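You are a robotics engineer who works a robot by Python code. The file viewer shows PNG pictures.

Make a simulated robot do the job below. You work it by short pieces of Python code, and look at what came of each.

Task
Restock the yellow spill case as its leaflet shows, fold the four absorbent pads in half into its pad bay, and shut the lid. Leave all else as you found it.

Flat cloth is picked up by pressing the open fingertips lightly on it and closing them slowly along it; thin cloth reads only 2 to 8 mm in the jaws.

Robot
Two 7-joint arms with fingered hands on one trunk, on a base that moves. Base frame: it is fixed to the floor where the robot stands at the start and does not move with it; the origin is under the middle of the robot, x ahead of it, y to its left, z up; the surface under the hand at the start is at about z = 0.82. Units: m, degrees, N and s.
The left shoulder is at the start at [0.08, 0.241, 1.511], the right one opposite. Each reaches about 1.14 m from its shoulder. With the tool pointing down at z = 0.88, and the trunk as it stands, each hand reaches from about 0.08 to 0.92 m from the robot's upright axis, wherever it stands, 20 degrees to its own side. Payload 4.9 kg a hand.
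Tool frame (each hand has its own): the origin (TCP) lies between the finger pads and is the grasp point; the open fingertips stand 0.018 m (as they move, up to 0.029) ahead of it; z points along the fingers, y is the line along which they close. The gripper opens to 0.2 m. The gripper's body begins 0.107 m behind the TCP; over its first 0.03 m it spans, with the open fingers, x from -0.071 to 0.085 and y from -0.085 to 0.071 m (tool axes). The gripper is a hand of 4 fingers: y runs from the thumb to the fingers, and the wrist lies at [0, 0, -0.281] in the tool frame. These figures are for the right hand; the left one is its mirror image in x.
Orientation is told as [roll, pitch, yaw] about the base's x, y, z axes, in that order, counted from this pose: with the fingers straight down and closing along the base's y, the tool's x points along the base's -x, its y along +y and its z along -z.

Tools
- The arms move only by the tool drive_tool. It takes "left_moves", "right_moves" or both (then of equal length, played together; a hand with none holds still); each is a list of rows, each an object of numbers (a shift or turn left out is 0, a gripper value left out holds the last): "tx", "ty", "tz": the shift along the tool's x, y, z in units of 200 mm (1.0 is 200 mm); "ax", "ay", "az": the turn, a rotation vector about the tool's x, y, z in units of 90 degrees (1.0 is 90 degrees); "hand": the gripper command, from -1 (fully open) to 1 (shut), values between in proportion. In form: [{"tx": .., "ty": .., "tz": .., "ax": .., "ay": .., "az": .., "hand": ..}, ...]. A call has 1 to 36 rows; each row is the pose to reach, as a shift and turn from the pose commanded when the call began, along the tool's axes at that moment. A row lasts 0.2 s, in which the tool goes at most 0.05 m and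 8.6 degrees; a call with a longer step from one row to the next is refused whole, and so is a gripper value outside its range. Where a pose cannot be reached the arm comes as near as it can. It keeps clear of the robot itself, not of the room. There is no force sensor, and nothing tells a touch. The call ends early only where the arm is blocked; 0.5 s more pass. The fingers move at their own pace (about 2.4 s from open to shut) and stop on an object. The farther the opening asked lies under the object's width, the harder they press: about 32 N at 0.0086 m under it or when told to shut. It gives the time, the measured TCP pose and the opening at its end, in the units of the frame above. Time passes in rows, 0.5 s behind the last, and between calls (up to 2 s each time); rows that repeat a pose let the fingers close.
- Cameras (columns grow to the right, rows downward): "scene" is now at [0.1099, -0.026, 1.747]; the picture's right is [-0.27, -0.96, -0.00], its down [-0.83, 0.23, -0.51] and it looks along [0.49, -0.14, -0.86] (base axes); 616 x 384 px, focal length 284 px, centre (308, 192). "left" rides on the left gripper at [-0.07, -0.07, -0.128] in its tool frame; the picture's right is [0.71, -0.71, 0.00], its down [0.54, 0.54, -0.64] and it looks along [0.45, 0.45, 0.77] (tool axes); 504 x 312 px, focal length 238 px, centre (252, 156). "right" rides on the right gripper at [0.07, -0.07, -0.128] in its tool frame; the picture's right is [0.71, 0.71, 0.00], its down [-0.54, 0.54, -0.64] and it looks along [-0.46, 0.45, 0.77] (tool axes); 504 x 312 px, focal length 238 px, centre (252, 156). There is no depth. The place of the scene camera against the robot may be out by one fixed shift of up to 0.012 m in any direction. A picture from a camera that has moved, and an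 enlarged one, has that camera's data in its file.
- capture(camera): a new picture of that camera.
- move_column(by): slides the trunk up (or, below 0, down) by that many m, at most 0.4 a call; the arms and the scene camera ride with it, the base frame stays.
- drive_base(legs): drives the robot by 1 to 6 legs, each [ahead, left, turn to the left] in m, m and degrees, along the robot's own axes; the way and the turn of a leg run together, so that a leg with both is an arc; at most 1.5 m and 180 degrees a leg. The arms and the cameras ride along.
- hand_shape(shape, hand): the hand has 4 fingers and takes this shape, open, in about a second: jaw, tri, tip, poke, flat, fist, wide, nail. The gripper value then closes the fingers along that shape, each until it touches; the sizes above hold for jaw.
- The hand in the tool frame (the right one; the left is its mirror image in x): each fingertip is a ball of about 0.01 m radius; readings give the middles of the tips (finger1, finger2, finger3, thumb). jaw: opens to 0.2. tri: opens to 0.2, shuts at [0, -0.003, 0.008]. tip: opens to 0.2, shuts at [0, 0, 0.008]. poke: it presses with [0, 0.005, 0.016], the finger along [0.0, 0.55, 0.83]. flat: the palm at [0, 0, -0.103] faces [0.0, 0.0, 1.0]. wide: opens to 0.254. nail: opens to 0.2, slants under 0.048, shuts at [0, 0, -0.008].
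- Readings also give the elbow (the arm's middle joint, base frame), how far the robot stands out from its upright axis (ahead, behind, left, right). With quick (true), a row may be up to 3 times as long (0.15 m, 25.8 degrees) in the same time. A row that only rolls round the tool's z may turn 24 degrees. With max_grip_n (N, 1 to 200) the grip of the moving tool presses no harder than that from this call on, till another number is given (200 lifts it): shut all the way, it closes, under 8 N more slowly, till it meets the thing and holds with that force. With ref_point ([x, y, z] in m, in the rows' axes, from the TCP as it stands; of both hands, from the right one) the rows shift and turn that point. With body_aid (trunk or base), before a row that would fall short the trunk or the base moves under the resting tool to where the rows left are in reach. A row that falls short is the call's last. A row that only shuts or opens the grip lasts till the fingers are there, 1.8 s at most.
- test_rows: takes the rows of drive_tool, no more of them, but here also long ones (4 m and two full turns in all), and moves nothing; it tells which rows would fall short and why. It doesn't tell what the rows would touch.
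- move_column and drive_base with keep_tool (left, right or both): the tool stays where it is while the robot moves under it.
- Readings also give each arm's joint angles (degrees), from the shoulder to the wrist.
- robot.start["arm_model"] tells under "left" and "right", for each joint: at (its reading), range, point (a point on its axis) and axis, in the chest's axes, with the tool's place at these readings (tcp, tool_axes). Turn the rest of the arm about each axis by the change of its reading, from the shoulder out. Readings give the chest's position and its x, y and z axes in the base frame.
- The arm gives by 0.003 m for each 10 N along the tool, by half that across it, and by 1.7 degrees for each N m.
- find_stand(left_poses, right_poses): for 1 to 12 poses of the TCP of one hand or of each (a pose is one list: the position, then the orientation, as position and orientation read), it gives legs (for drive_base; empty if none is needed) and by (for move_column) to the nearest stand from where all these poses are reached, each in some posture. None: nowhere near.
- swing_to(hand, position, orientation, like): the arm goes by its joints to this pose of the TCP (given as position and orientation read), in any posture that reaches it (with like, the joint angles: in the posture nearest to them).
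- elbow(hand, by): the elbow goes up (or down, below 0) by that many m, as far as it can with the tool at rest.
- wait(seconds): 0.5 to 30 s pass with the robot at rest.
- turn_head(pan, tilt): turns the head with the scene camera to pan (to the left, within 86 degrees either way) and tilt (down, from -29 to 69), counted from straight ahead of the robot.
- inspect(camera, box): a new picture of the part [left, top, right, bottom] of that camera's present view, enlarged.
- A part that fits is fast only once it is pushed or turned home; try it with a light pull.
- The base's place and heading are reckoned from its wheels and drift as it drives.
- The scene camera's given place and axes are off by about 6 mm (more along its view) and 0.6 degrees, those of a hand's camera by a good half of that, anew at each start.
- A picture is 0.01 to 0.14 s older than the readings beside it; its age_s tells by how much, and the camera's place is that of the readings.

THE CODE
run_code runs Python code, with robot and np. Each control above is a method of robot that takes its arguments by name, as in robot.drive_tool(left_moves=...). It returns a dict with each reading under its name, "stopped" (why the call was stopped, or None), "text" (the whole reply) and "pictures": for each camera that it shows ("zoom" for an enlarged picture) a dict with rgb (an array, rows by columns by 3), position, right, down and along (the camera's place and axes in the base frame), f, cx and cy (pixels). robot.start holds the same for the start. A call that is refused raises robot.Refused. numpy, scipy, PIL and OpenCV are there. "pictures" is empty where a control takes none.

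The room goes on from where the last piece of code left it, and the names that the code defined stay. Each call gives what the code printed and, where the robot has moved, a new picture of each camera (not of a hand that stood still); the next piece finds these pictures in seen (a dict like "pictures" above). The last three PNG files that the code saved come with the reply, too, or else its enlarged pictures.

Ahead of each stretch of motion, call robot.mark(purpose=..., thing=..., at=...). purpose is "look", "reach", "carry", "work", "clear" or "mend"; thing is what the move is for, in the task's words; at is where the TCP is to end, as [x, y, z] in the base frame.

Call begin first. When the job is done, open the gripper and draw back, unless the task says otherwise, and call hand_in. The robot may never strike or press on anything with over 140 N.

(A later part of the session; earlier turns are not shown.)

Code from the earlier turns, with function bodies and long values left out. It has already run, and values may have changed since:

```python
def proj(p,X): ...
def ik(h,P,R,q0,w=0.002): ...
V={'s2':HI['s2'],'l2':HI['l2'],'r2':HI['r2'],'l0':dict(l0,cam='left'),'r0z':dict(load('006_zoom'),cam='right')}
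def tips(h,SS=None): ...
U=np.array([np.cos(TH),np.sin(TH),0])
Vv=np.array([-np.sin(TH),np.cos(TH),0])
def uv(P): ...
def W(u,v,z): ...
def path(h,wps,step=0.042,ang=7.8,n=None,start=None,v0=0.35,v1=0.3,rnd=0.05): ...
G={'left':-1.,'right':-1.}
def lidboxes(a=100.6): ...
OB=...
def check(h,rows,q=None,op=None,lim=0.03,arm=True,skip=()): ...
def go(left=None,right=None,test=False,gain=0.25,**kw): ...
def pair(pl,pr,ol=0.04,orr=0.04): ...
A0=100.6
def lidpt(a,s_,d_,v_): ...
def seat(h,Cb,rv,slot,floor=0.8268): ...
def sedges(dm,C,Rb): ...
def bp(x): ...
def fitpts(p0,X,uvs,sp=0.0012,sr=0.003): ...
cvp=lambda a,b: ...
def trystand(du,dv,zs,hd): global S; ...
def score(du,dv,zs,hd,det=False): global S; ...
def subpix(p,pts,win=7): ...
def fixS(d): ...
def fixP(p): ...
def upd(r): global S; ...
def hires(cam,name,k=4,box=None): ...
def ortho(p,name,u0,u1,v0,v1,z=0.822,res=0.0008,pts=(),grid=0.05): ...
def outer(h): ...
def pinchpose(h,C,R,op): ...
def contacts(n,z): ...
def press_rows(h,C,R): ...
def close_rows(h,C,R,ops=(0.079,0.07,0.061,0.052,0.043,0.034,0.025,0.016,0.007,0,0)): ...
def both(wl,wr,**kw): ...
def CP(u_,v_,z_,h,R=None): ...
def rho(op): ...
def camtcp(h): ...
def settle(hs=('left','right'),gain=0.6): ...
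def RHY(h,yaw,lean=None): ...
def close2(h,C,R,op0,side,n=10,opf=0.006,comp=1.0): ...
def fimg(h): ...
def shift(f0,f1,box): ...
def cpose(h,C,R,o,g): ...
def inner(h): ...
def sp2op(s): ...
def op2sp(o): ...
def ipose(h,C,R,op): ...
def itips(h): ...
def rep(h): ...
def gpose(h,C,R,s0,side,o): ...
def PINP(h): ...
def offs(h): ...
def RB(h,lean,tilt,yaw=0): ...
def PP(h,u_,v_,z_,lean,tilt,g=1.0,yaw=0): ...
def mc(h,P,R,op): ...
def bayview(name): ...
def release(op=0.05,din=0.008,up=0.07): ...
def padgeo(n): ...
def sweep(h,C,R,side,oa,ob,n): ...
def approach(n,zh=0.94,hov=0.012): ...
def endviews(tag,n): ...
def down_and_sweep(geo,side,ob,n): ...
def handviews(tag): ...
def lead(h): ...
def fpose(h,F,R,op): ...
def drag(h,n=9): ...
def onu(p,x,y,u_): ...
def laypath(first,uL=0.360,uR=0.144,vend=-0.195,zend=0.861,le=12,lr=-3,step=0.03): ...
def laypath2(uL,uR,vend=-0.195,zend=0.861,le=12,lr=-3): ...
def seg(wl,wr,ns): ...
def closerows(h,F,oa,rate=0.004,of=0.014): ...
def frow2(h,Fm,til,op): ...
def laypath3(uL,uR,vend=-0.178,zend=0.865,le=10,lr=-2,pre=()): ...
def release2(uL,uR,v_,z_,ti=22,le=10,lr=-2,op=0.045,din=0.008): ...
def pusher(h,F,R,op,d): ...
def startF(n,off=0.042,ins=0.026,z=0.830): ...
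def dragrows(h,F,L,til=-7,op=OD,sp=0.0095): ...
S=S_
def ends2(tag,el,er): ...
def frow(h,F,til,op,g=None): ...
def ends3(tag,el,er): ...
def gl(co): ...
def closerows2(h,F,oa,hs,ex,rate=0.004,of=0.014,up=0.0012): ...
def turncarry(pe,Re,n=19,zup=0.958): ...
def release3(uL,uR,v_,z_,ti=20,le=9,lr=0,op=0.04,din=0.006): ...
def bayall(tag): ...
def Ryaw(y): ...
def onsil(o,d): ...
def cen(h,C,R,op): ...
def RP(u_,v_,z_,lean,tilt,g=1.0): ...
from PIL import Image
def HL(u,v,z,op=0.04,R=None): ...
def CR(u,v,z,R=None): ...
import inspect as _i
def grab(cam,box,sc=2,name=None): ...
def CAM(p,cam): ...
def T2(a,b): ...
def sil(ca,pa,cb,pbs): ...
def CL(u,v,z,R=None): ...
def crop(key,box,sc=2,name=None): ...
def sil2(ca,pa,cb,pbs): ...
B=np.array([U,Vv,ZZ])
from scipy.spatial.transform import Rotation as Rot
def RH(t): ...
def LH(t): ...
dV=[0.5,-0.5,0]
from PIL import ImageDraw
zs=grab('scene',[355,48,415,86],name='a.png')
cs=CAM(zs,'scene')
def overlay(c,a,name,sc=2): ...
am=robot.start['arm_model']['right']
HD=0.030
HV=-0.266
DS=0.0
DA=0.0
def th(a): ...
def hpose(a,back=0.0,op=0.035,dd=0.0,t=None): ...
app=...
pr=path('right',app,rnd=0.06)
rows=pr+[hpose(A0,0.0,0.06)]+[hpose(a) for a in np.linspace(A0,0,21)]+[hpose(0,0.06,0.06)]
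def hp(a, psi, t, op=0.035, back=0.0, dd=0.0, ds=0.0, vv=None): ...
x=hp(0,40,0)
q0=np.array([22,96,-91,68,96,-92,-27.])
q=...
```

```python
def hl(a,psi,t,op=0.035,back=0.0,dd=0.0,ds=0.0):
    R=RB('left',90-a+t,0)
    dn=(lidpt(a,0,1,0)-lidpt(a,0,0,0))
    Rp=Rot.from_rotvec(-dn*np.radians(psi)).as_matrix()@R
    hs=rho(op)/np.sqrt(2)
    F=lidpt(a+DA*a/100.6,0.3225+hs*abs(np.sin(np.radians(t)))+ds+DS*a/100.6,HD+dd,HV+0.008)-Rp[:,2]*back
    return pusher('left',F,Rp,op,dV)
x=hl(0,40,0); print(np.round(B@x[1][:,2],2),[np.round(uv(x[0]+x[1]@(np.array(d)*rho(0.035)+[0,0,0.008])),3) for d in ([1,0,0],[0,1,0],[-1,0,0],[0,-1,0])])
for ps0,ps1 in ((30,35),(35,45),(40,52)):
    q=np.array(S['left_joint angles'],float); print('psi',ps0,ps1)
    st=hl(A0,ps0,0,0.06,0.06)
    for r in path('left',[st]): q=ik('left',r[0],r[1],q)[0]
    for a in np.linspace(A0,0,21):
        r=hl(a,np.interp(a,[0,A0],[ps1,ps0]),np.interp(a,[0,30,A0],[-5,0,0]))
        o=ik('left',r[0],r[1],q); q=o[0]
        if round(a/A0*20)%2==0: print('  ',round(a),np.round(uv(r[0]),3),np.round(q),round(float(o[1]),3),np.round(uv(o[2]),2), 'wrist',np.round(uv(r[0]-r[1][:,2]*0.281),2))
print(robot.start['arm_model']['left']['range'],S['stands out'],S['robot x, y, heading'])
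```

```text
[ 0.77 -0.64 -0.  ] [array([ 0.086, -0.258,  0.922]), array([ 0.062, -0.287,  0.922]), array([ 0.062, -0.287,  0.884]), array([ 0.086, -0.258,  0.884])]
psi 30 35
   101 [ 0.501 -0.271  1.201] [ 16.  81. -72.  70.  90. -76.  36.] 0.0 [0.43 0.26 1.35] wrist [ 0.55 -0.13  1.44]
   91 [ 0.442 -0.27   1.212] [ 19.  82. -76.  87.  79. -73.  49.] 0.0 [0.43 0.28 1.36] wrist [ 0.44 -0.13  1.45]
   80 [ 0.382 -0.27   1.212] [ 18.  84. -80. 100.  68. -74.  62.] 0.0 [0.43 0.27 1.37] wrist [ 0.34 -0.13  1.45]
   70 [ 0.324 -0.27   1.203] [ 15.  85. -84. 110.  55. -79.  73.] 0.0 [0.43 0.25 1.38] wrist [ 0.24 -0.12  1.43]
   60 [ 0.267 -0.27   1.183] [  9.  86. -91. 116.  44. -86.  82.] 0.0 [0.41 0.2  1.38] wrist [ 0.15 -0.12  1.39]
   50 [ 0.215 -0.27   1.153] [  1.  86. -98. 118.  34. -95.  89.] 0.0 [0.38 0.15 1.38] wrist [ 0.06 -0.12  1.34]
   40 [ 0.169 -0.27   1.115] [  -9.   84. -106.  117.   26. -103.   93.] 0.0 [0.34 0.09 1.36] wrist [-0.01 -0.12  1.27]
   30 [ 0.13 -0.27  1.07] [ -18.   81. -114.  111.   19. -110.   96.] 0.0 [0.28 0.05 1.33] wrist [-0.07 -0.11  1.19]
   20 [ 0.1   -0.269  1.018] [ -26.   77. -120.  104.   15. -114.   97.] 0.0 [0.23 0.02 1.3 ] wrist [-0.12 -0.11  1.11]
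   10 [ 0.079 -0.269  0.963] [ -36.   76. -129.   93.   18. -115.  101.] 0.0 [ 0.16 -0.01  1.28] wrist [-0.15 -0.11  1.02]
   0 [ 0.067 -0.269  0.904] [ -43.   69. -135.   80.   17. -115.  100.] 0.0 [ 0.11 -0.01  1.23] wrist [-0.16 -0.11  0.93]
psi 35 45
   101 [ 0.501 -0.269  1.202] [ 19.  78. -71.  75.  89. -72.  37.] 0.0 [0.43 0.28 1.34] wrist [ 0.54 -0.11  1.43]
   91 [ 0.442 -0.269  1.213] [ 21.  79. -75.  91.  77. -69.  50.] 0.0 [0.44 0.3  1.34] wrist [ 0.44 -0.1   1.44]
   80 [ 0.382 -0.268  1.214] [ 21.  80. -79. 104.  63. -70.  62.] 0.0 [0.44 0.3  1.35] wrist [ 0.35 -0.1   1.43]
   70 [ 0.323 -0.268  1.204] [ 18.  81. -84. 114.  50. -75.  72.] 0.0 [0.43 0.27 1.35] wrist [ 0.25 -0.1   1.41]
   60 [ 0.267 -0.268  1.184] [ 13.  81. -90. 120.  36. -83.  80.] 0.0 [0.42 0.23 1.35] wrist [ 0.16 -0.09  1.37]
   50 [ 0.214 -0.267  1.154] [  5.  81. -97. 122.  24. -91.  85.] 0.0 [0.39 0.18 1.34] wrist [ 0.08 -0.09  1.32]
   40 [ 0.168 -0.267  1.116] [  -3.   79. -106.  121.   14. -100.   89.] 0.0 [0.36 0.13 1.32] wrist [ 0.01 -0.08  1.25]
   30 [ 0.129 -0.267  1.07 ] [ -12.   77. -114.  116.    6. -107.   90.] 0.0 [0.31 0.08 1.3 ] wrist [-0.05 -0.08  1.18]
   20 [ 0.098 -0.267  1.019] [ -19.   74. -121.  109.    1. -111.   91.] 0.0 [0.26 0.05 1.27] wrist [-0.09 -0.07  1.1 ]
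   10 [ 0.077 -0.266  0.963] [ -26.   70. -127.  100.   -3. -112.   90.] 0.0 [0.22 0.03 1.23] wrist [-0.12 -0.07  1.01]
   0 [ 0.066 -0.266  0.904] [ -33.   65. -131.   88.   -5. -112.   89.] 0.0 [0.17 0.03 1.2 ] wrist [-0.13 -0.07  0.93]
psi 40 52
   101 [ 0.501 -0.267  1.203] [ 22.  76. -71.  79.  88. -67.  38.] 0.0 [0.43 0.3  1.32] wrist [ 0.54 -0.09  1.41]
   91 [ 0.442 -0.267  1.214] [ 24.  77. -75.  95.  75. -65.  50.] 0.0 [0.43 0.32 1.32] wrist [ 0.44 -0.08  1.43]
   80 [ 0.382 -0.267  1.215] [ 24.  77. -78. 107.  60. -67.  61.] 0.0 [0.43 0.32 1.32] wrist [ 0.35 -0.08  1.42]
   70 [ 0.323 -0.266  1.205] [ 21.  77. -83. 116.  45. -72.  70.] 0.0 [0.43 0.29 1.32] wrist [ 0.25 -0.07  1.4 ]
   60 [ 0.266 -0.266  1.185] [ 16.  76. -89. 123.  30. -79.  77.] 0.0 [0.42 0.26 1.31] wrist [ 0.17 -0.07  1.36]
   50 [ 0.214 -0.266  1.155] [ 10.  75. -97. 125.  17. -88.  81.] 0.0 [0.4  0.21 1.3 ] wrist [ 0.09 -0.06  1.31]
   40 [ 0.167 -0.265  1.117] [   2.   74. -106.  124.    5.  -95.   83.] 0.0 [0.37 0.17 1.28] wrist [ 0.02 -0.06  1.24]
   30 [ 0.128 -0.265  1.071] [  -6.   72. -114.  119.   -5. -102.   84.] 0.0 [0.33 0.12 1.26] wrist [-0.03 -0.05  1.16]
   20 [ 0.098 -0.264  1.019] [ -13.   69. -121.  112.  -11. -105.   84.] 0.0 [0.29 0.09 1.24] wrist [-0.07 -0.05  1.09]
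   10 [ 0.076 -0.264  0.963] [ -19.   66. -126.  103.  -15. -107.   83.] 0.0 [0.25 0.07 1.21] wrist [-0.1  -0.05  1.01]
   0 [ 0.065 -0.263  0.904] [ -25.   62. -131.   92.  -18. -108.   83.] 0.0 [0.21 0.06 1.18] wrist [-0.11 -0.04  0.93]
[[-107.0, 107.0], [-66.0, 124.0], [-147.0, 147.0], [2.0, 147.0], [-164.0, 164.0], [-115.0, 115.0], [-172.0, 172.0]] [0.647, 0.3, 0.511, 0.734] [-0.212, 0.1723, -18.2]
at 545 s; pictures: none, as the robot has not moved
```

```python
c,hsz,Rm=OB['handle']; OB['handle']=(uv(lidpt(A0,0.321,0.030,-0.266)),np.array([0.011,0.05,0.007]),Rm)
def PS(a): return float(np.interp(a,[0,A0],[48,36]))
def TH(a): return float(np.interp(a,[0,35,A0],[-8,0,0]))
def HP(a,**k): return hl(a,PS(a),TH(a),**k)
pre=HP(A0,op=0.06,back=0.06)
wl=[cen('left',W(0.335,-0.085,1.12),RB('left',2,-18),0.06),cen('left',W(0.40,-0.16,1.245),RB('left',-4,-30),0.06),pre]
wr=[cen('right',W(0.12,-0.42,1.03),RB('right',14,8),0.06),cen('right',W(0.04,-0.57,1.05),RB('right',14,8),0.06)]
pl=path('left',wl,rnd=0.06); pr=path('right',wr,n=len(pl))
pair(pl,pr,0.06,0.06); check('left',pl,lim=0.04); check('right',pr,lim=0.04)
arc=[HP(a) for a in np.linspace(A0,0,17)]+[HP(0,back=0.07,op=0.05)]
print(len(pl),len(arc))
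go(left=pl[::2]+[pre]+arc,test=True)
qq=np.array([19,78,-71,75,89,-72,37.])
check('left',arc,q=qq,lim=0.03,skip=('lid_top','lid_L','lid_R','lid_F','lid_B','handle'))
```

```text
arms apart (0.117, 0)
left 12 rows; close: {'handle': (0.028, 10)} ik err 0.0 q [ 22.  80. -68.  78.  91. -75.  38.] elbow [0.44 0.3  1.35]
right 12 rows; close: {} ik err 0.0 q [ 92.  87. -98. 102.  97. -71. -64.] elbow [-0.41 -0.45  1.39]
12 18
25 rows: left hand would fall short: row 18, 19, 20 (row 18: the arm would meet the other arm; short by 0.014 m and 2.0 degrees; another posture of the arm reaches the last pose; with body_aid the robot looks for a place from which the rows are in reach)
left fingertips at the last pose, as now bent (base frame): [[0.034, -0.236, 0.888], [0.04, -0.24, 0.937], [0.07, -0.202, 0.936], [0.065, -0.197, 0.888]]
left 18 rows; close: {'cF': (0.01, 16), 'foam': (0.022, 16)} ik err 0.0 q [ -24.   54. -124.   97.  -23. -115.   73.] elbow [0.19 0.09 1.13]
at 545 s; pictures: scene
```

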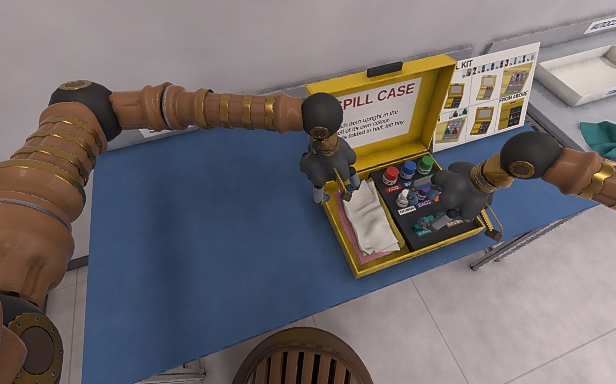

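```python
wr=[cen('right',W(0.15,-0.43,1.03),RB('right',14,8),0.06),cen('right',W(0.12,-0.61,1.05),RB('right',14,8),0.06)]
pr=path('right',wr,n=len(pl)); check('right',pr,lim=0.04)
robot.mark(purpose='reach',thing='lid',at=[float(x) for x in HP(A0)[0]])
go(left=pl,right=pr)
rep('left')
zl=grab('left',[0,0,504,312],name='a.png')
cl=CAM(zl,'left')
def overlay(c,a,name,sc=2):
    im=Image.fromarray(c['rgb']).resize((c['rgb'].shape[1]*sc,c['rgb'].shape[0]*sc),Image.LANCZOS); d=ImageDraw.Draw(im)
    def L(p,q,col):
        x=proj(c,np.array([p,q]))*sc; d.line([tuple(x[0][:2]),tuple(x[1][:2])],fill=col,width=1)
    for s_ in (0.31,0.332):
        for d_ in (0.023,0.037): L(lidpt(a,s_,d_,-0.316),lidpt(a,s_,d_,-0.216),(255,0,0))
        for v_ in (-0.316,-0.216): L(lidpt(a,s_,0.023,v_),lidpt(a,s_,0.037,v_),(255,0,0))
    for d_ in (0.023,0.037):
        for v_ in (-0.316,-0.216): L(lidpt(a,0.31,d_,v_),lidpt(a,0.332,d_,v_),(255,0,0))
    for d_ in (0,0.059): L(lidpt(a,0.31,d_,-0.476),lidpt(a,0.31,d_,-0.17),(0,255,0))
    L(lidpt(a,0.0,0,-0.476),lidpt(a,0.31,0,-0.476),(0,255,0))
    L(lidpt(a,0.31,0.059,-0.476),lidpt(a,0.31,0,-0.476),(0,255,0))
    im.save(name)
overlay(cl,A0,'a.png')
p=hires('scene','fin',k=5,box=(300,140,500,290)); a=V['fin']['rgb'][140*5:290*5,300*5:500*5]; Image.fromarray(a).save('b.png')
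```

```text
right 12 rows; close: {} ik err 0.0 q [ 81.  86. -96.  89.  98. -73. -65.] elbow [-0.32 -0.48  1.38]
left 12 rows; at uv [ 0.5138 -0.2418  1.2536] err mm [ 2.8 -1.2 -1.1] deg [-0.1  0.1 -0.2] open 0.0613 q [23.0, 80.3, -68.3, 79.4, 90.8, -74.6, 38.5] elbow uv [0.439 0.311 1.356] t 548.9
right 12 rows; at uv [ 0.1186 -0.6122  1.0566] err mm [ 0.6 -1.2 -1.1] deg [0.1 0.  0. ] open 0.0594 q [81.6, 86.2, -96.7, 90.6, 98.3, -72.5, -64.8] elbow uv [-0.332 -0.478  1.382] t 548.9
["left joints allow a turn about the tool's z of: [210.0, -130.0]", "right joints allow a turn about the tool's z of: [270.0, -100.0]"]
left open 0.0613 [[-0.0385, -0.0013, 0.0079], [0.0, 0.039, 0.0082], [0.0399, 0.0002, 0.0076], [-0.0005, -0.0398, 0.0082]] 
  inner [array([ 0.4877, -0.2676,  1.2678]), array([ 0.4816, -0.2241,  1.2363])] cam-cmd [ 0.8 -0.9 -1.1]
at 549 s; pictures: scene, right, left, a.png, b.png
```

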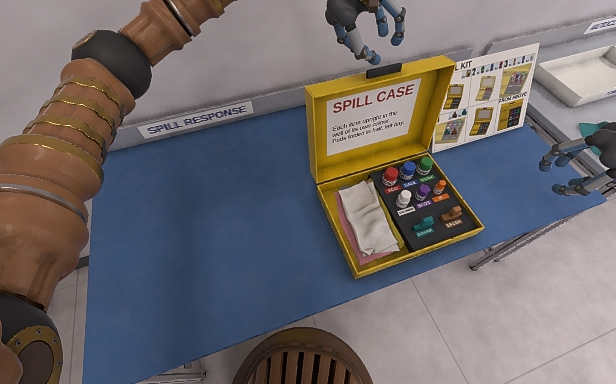

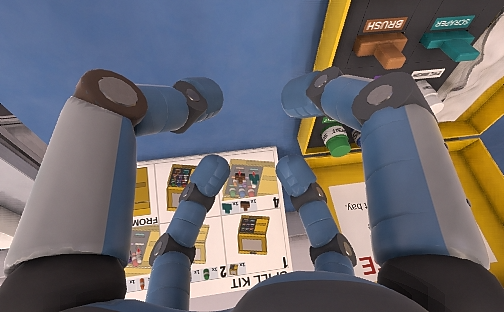

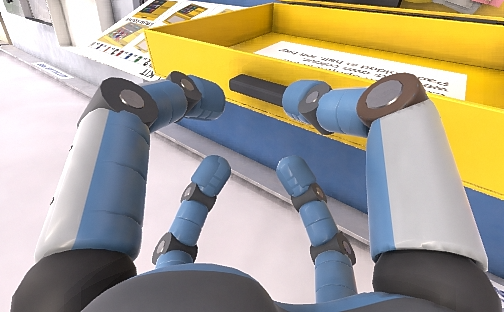

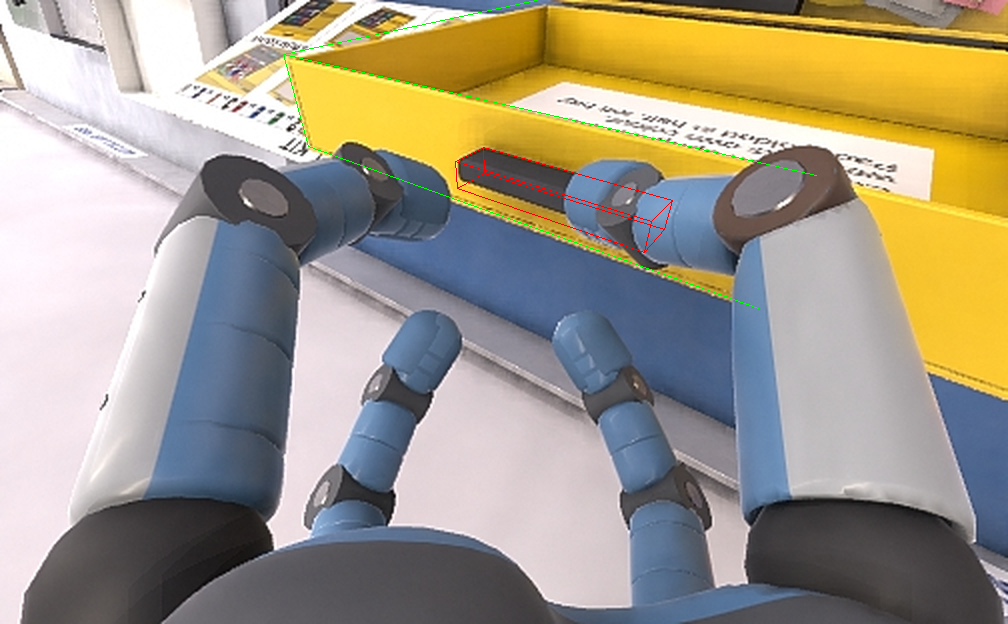

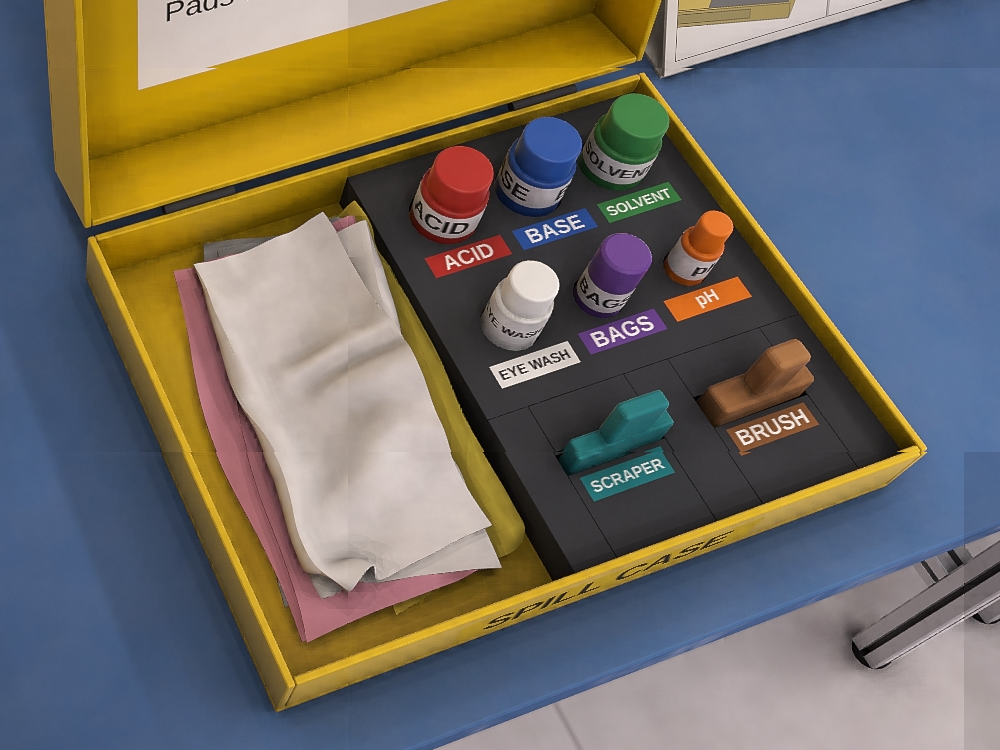

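```python
zl=grab('left',[205,55,305,117],name='a.png'); cl=CAM(zl,'left'); overlay(cl,A0,'a.png')
zs=grab('scene',[355,48,415,86],name='b.png'); cs=CAM(zs,'scene'); overlay(cs,A0,'b.png')
zz=grab('scene',[432,42,545,152],name='c.png')
```

```text
at 549 s; pictures: a.png, b.png, c.png
```

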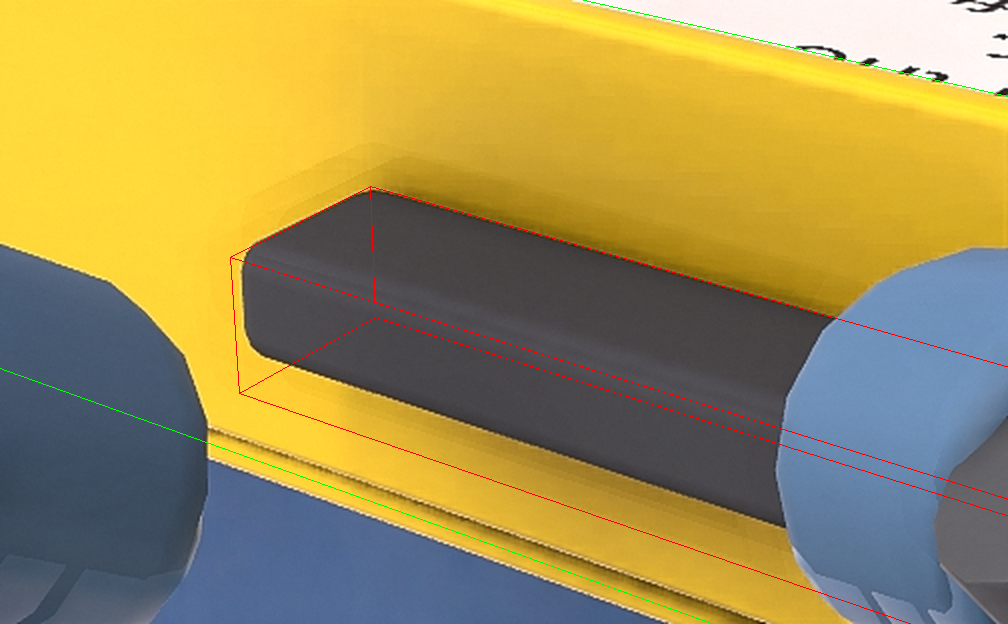

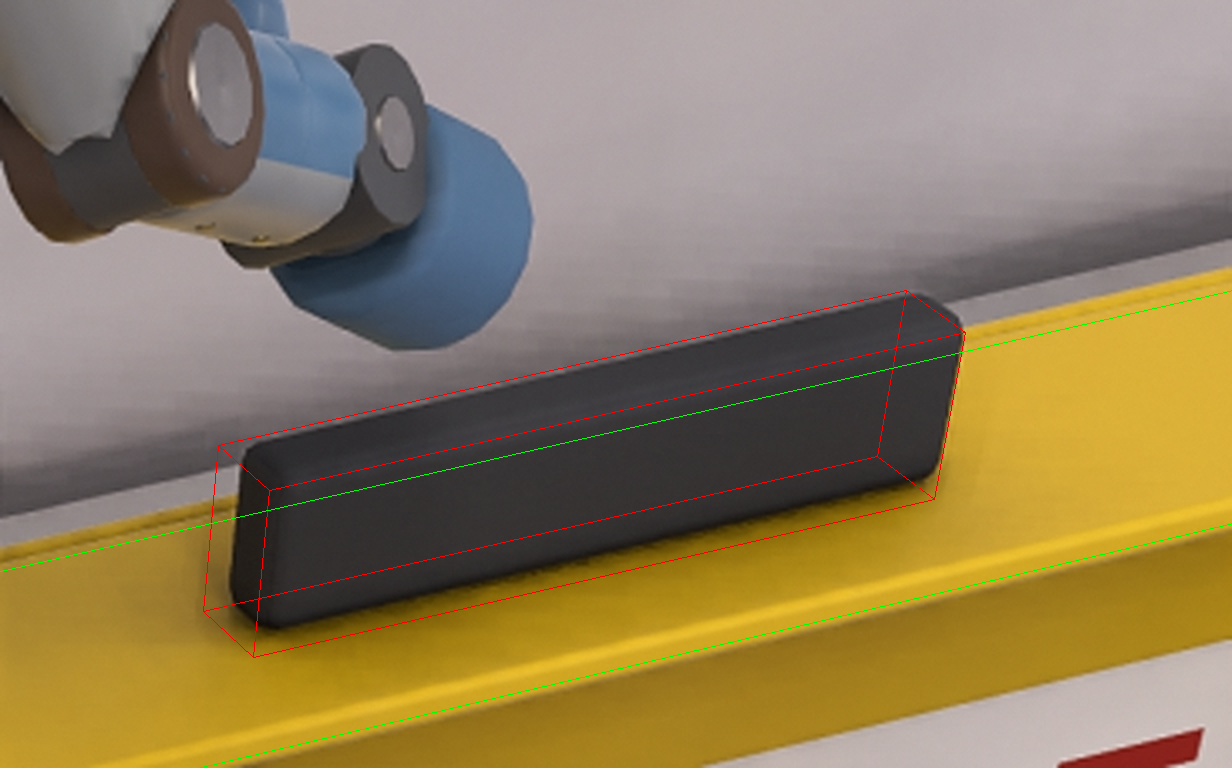

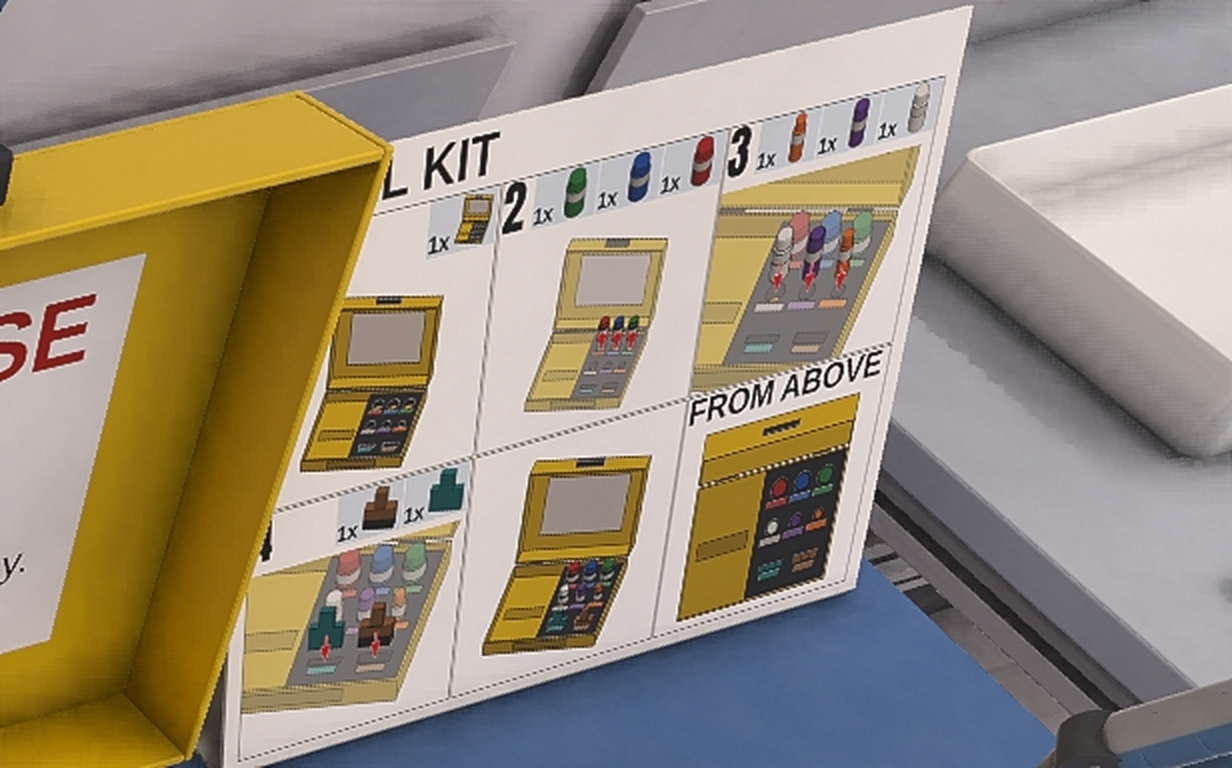

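```python
DS=0.002
pl=[HP(A0,op=0.056,back=0.048),HP(A0,op=0.052,back=0.028),HP(A0,op=0.048,back=0.012),HP(A0,op=0.042,back=0.003),HP(A0,op=0.033,back=0.0)]
robot.mark(purpose='reach',thing='lid',at=[float(x) for x in pl[-1][0]])
go(left=pl,max_grip_n=8)
rep('left')
def sdv(P,a):
    o=lidpt(a,0,0,0); return np.round([(P-o)@(lidpt(a,1,0,0)-o),(P-o)@(lidpt(a,0,1,0)-o),uv(P)[1]],4)
print([sdv(t,A0) for t in tips('left')])
zl=grab('left',[170,70,340,200],name='a.png'); cl=CAM(zl,'left'); overlay(cl,A0,'a.png')
zs=grab('scene',[350,40,420,86],name='b.png')
arc=[HP(a,op=0.033) for a in np.linspace(A0,0,21)]+[HP(0,back=0.07,op=0.05)]
go(left=arc,test=True)
```

```text
left 5 rows; at uv [ 0.5016 -0.2662  1.2025] err mm [ 0.2  2.  -0.9] deg [-0.   0.  -0.1] open 0.0367 q [20.7, 77.3, -70.8, 77.8, 88.0, -71.0, 38.0] elbow uv [0.431 0.292 1.331] t 550.4
["left joints allow a turn about the tool's z of: [210.0, -130.0]"]
left open 0.0367 [[-0.0261, 0.0, 0.007], [0.0004, 0.0261, 0.0065], [0.0258, -0.0005, 0.0069], [0.0, -0.0255, 0.0081]] 
  inner [array([ 0.4844, -0.2852,  1.211 ]), array([ 0.4807, -0.2563,  1.189 ])] cam-cmd [ 1.3  0.9 -1.1]
[array([ 0.3461,  0.0119, -0.2852]), array([ 0.3463,  0.0491, -0.2847]), array([ 0.3244,  0.0483, -0.2552]), array([ 0.3238,  0.0124, -0.2563])]
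22 rows: every row is in reach
left fingertips at the last pose, as now bent (base frame): [[0.038, -0.232, 0.895], [0.042, -0.235, 0.931], [0.065, -0.206, 0.931], [0.062, -0.204, 0.895]]
at 550 s; pictures: scene, left, a.png, b.png
```

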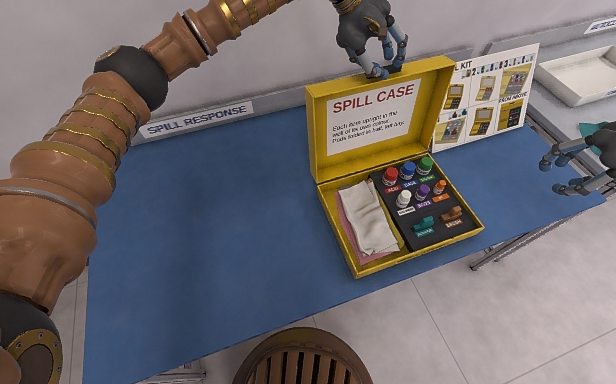

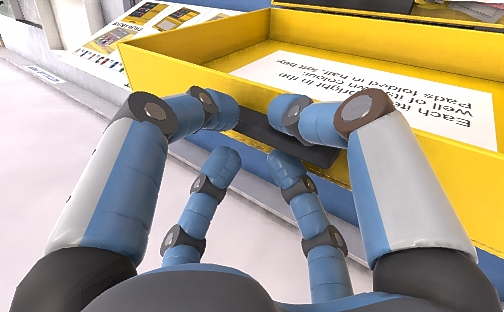

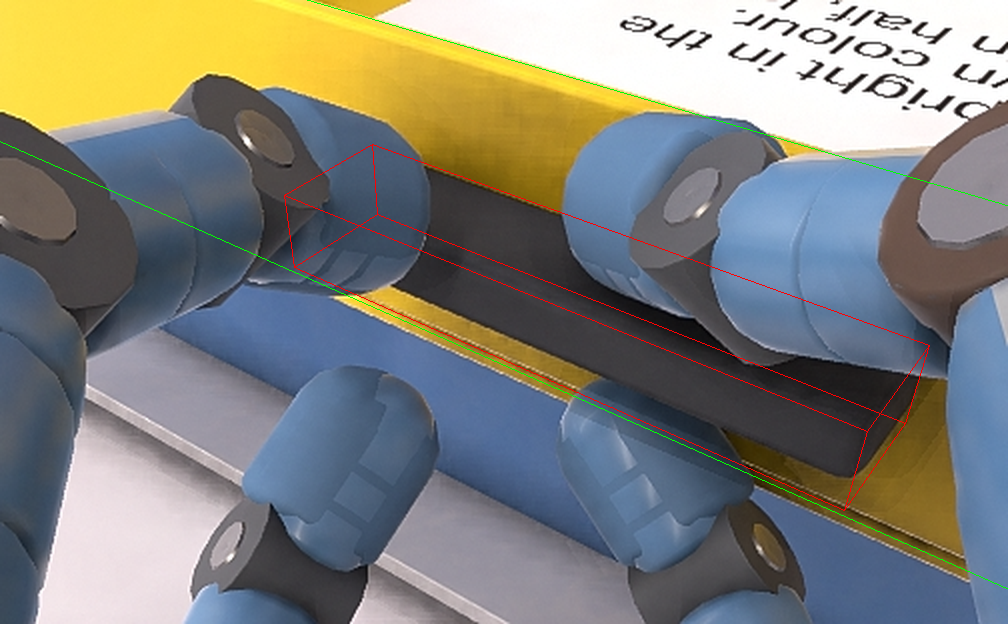

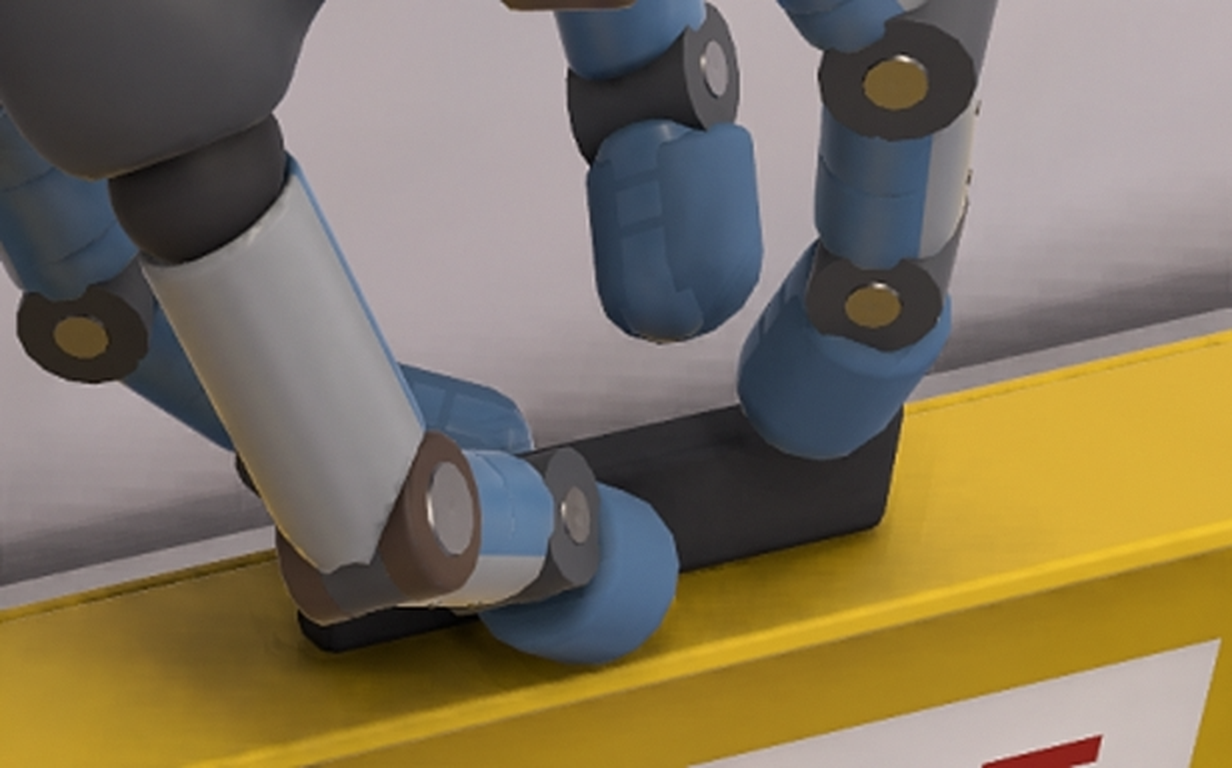

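```python
steps=[1.5,3,4.5,5.5,6,6,6,6,6,6,6,6,6,6,5.5,5,4.5,3.8,3,2.2,1.5,1.0]
angs=A0-np.cumsum(np.array(steps)*(A0+0.3)/sum(steps)); print(np.round(angs,1))
arc=[HP(a,op=0.033) for a in angs]
robot.mark(purpose='work',thing='lid',at=[float(x) for x in arc[-1][0]])
go(left=arc)
rep('left'); print([sdv(t,0) for t in tips('left')])
zl=grab('left',[0,0,504,312],name='a.png')
zs=grab('scene',[300,120,510,300],name='b.png')
zr=grab('right',[280,0,504,170],name='c.png')
```

```text
[99.1 96.1 91.6 86.1 80.1 74.1 68.1 62.1 56.1 50.1 44.2 38.2 32.2 26.2 20.7 15.7 11.2  7.4  4.4  2.2  0.7 -0.3]
left 22 rows; at uv [ 0.0659 -0.2655  0.9025] err mm [ 1.1 -1.1  0.2] deg [-0.1  0.1  0.4] open 0.0328 q [-27.3, 62.3, -129.1, 91.8, -11.4, -109.8, 84.2] elbow uv [0.194 0.05  1.185] t 555.3
["left joints allow a turn about the tool's z of: [280.0, -130.0]"]
left open 0.0328 [[-0.0267, -0.0004, 0.0069], [0.0003, 0.0265, 0.0089], [0.0268, -0.0004, 0.0086], [0.0, -0.0255, 0.0081]] 
  inner [array([ 0.055 , -0.2812,  0.8826]), array([ 0.083 , -0.2574,  0.8835])] cam-cmd [ 0.6 -1.5 -2.2]
[array([ 0.354 ,  0.0096, -0.2812]), array([ 0.3491,  0.0471, -0.2864]), array([ 0.3215,  0.0468, -0.2607]), array([ 0.326 ,  0.0105, -0.2574])]
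at 555 s; pictures: scene, left, a.png, b.png, c.png
```

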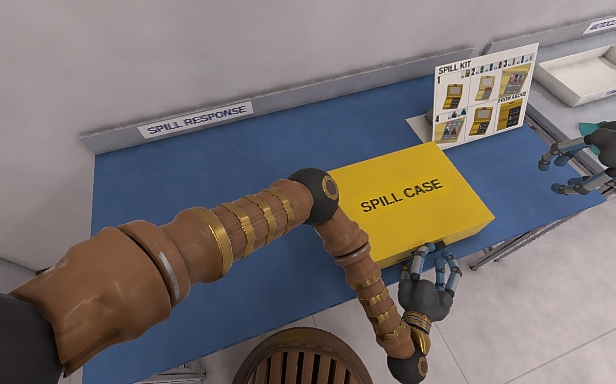

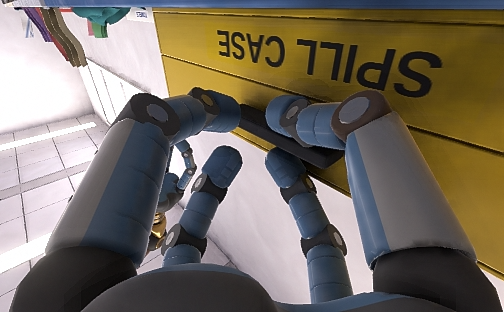

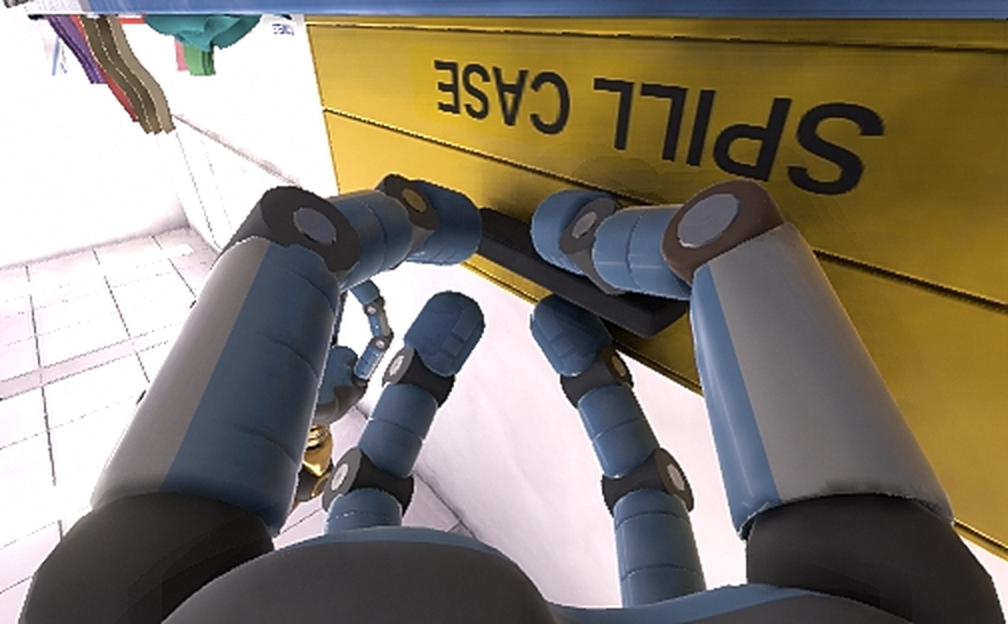

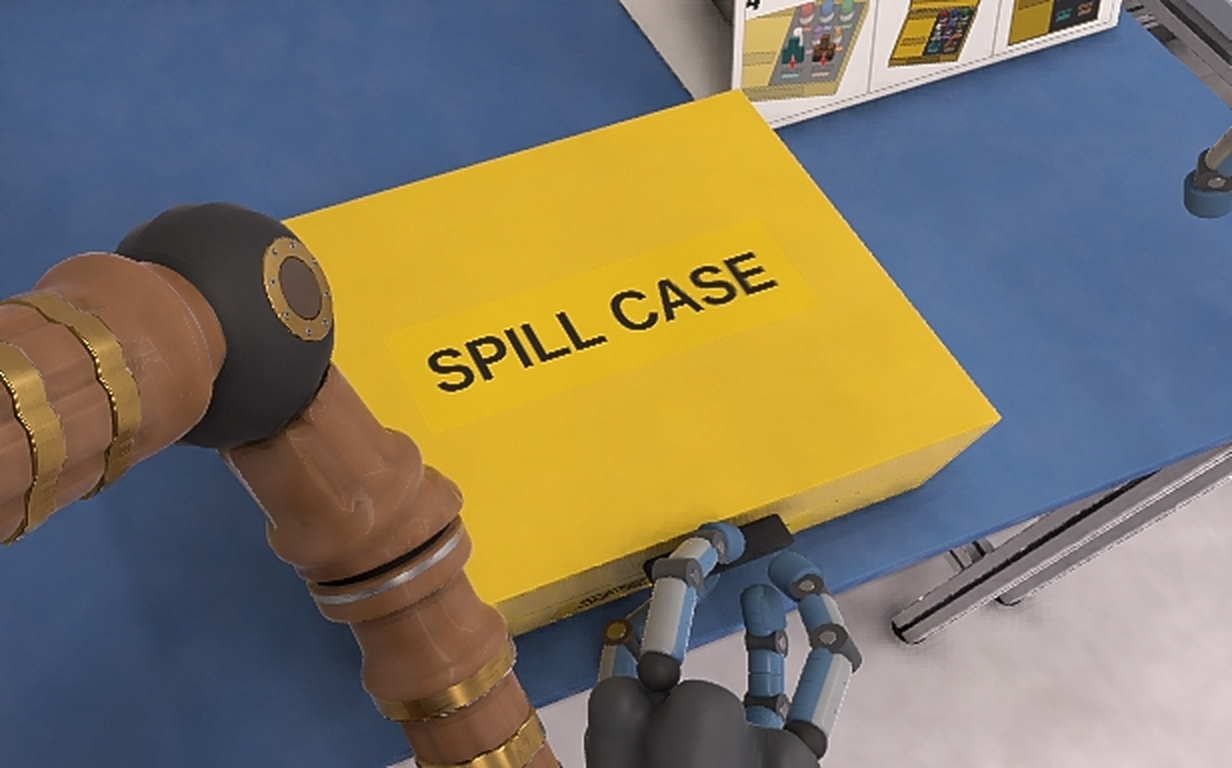

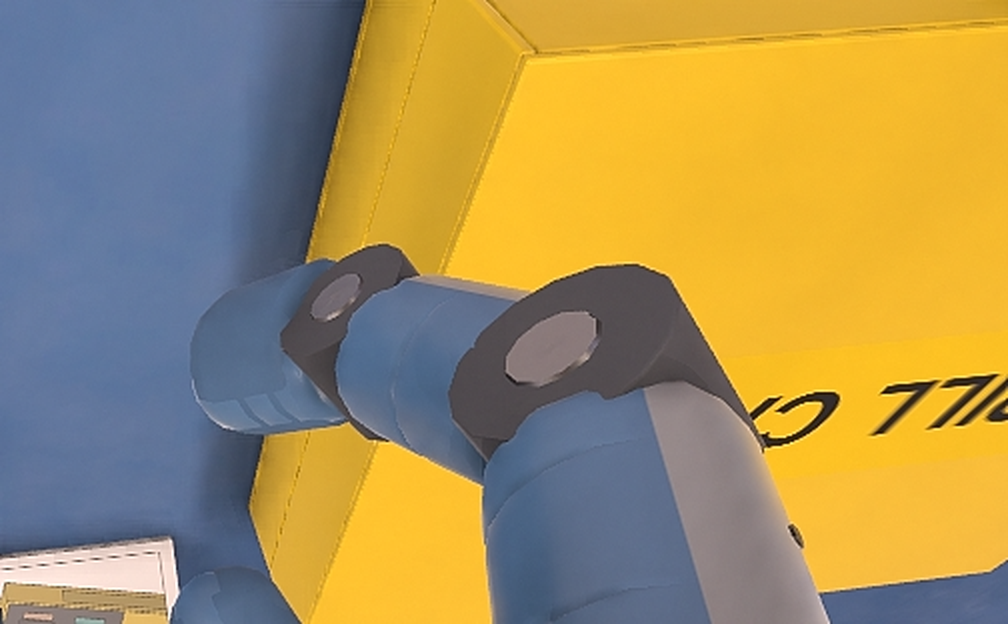

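```python
OBold=dict(OB); OB.update(lidboxes(0)); OB['handle']=(uv(lidpt(0,0.321,0.030,-0.266)),np.array([0.011,0.05,0.007]),OB['lid_top'][2])
first=[HP(-0.1,op=0.04,back=0.008),HP(0,op=0.048,back=0.028),HP(0,op=0.055,back=0.055)]
Rm=hl(35,38,0)[1]
wl=[cen('left',W(0.02,-0.16,0.975),Rm,0.07),cen('left',W(0.07,0.02,1.06),RB('left',22,-20),0.09)]
try:
    rest=path('left',wl,start=first[-1],v0=0.9,rnd=0.05)
except Exception as e:
    print('ERR',e); rest=None
pl=first+rest
print([ (np.round(uv(r[0]),3).tolist(),round(r[2],2)) for r in pl])
check('left',pl,lim=0.03)
go(left=pl,test=True)
```

```text
ERR too many values to unpack (expected 2)
Traceback (most recent call last):
  File "code284", line 9, in <module>
    pl=first+rest
       ~~~~~^~~~~
TypeError: can only concatenate list (not "NoneType") to list
at 555 s; pictures: none, as the robot has not moved
```

```python
g0=G['left']; G['left']=first[-1][2]
rest=path('left',wl,start=first[-1][:2],v0=0.9,rnd=0.05); G['left']=g0
pl=first+rest
print([ (np.round(uv(r[0]),3).tolist(),round(r[2],2)) for r in pl])
check('left',pl,lim=0.03)
go(left=pl,test=True)
```

```text
[([0.057, -0.26, 0.905], 0.6), ([0.042, -0.247, 0.908], 0.52), ([0.022, -0.229, 0.912], 0.45), ([0.02, -0.213, 0.927], 0.42), ([0.019, -0.196, 0.942], 0.38), ([0.017, -0.178, 0.957], 0.35), ([0.018, -0.158, 0.973], 0.31), ([0.022, -0.134, 0.988], 0.28), ([0.03, -0.104, 1.004], 0.24), ([0.039, -0.074, 1.019], 0.21), ([0.048, -0.043, 1.035], 0.17), ([0.057, -0.013, 1.049], 0.14), ([0.063, 0.009, 1.06], 0.12), ([0.067, 0.023, 1.067], 0.1)]
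left 14 rows; close: {'lid_top': (0.009, 0), 'lid_F': (0.009, 0), 'handle': (0.001, 0), 'table': (0.029, 0), 'cF': (0.015, 0), 'foam': (0.026, 0)} ik err 0.59 q [  71.   10. -147.  147.  -31. -115.   44.] elbow [0.04 0.4  0.97]
14 rows: left hand would fall short: row 12, 13, 14 (row 12: joint 3, 6 at its end (1 is at the shoulder); short by 0.028 m and 6.0 degrees; the last pose is in reach with the trunk moved by 0.15 m; with body_aid the robot looks for a place from which the rows are in reach)
left fingertips at the last pose, as now bent (base frame): [[0.05, 0.007, 1.06], [0.083, 0.017, 1.073], [0.078, 0.051, 1.06], [0.045, 0.041, 1.047]]
at 555 s; pictures: scene
```

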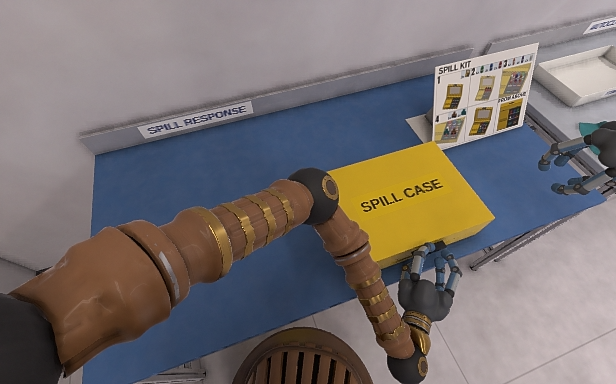

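```python
wl=[cen('left',W(0.035,-0.215,0.975),hl(30,40,0)[1],0.065),cen('left',W(0.115,-0.13,1.05),RB('left',30,-25),0.08),cen('left',W(0.23,0.05,1.08),RB('left',6,-10),0.09)]
g0=G['left']; G['left']=first[-1][2]
rest=path('left',wl,start=first[-1][:2],v0=0.9,rnd=0.05); G['left']=g0
pl=first+rest
check('left',pl[2:],lim=0.04)
go(left=pl,test=True)
```

```text
left 16 rows; close: {'lid_top': (0.039, 1), 'lid_F': (0.039, 1), 'handle': (0.025, 0)} ik err 0.226 q [ -95.   57.   85.  143.  -60. -115.  -54.] elbow [-0.17  0.04  1.18]
18 rows: left hand would fall short: row 14, 15, 16, 17, 18 (row 14: joint 1, 6 at its end (1 is at the shoulder); short by 0.039 m and 5.0 degrees; another posture of the arm reaches the last pose; with body_aid the robot looks for a place from which the rows are in reach)
left fingertips at the last pose, as now bent (base frame): [[0.202, 0.063, 1.081], [0.238, 0.069, 1.085], [0.232, 0.105, 1.079], [0.196, 0.098, 1.075]]
at 555 s; pictures: scene
```

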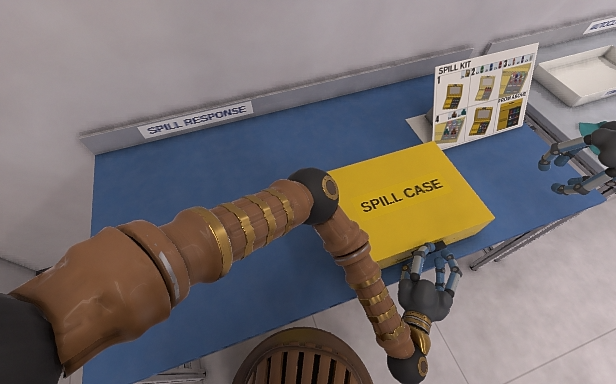

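```python
def RT(a,dv,du,op):
    P,R,g=HP(a,op=op,back=0.055); return (P+np.array(Vv)*dv+np.array(U)*du,R,g)
rest=[RT(5,0.002,0.004,0.06),RT(11,0.006,0.010,0.066),RT(17,0.012,0.016,0.072),RT(23,0.018,0.022,0.078),RT(29,0.024,0.026,0.084),RT(34,0.029,0.029,0.09),RT(37,0.032,0.030,0.09),RT(38,0.033,0.030,0.09)]
pl=first+rest
print([np.round(uv(r[0]),3).tolist() for r in pl])
check('left',pl[2:],lim=0.04)
go(left=pl,test=True)
```

```text
[[0.057, -0.26, 0.905], [0.042, -0.247, 0.908], [0.022, -0.229, 0.912], [0.029, -0.229, 0.944], [0.043, -0.227, 0.983], [0.06, -0.223, 1.021], [0.082, -0.219, 1.057], [0.105, -0.216, 1.092], [0.127, -0.213, 1.119], [0.141, -0.21, 1.135], [0.146, -0.21, 1.14]]
left 9 rows; close: {'lid_top': (0.031, 2), 'lid_F': (0.031, 2), 'handle': (0.018, 1)} ik err 0.0 q [   3.   67. -102.  132.    1. -109.   75.] elbow [0.35 0.17 1.24]
11 rows: every row is in reach
left fingertips at the last pose, as now bent (base frame): [[0.162, -0.207, 1.13], [0.184, -0.204, 1.159], [0.2, -0.174, 1.143], [0.177, -0.178, 1.114]]
at 555 s; pictures: scene
```

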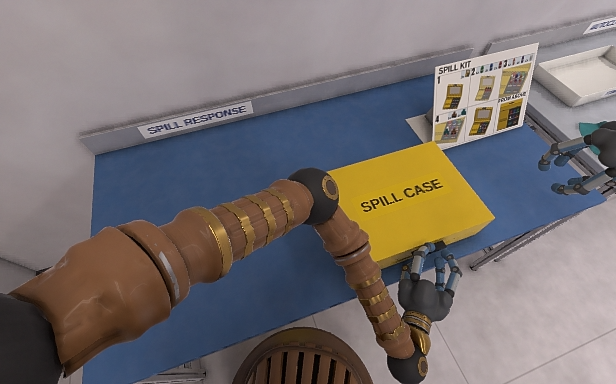

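```python
rest=[RT(5,0.002,-0.003,0.06),RT(11,0.006,0.001,0.066),RT(17,0.012,0.009,0.072),RT(23,0.018,0.017,0.078),RT(29,0.024,0.024,0.084),RT(34,0.029,0.028,0.09),RT(37,0.032,0.030,0.09),RT(38,0.033,0.030,0.09)]
pl=first+rest
robot.mark(purpose='clear',thing='lid',at=[float(x) for x in pl[-1][0]])
go(left=pl)
zs=grab('scene',[300,120,510,300],name='a.png'); cs=CAM(zs,'scene')
im=Image.open('a.png'); d=ImageDraw.Draw(im)
pts=[W(0.098,-0.057,0.934),W(0.408,-0.057,0.934),W(0.408,-0.475,0.934),W(0.098,-0.475,0.934)]
x=proj(cs,np.array(pts+pts[:1]))*2; d.line([tuple(q[:2]) for q in x],fill=(255,0,0)); im.save('a.png')
zr=grab('right',[290,0,420,130],name='b.png')
zl=grab('left',[0,0,504,312],name='c.png')
print(S['left_opening'],S['right_opening'])
```

```text
left 11 rows; at uv [ 0.1471 -0.209   1.1389] err mm [ 1.3  0.6 -1.2] deg [ 0.1  0.1 -0.1] open 0.0891 q [6.0, 38.9, -88.8, 132.7, -19.5, -104.3, 43.9] elbow uv [0.249 0.243 1.069] t 557.8
["left joints allow a turn about the tool's z of: [310.0, -150.0]"]
0.0891 0.0594
at 558 s; pictures: scene, left, a.png, b.png, c.png
```

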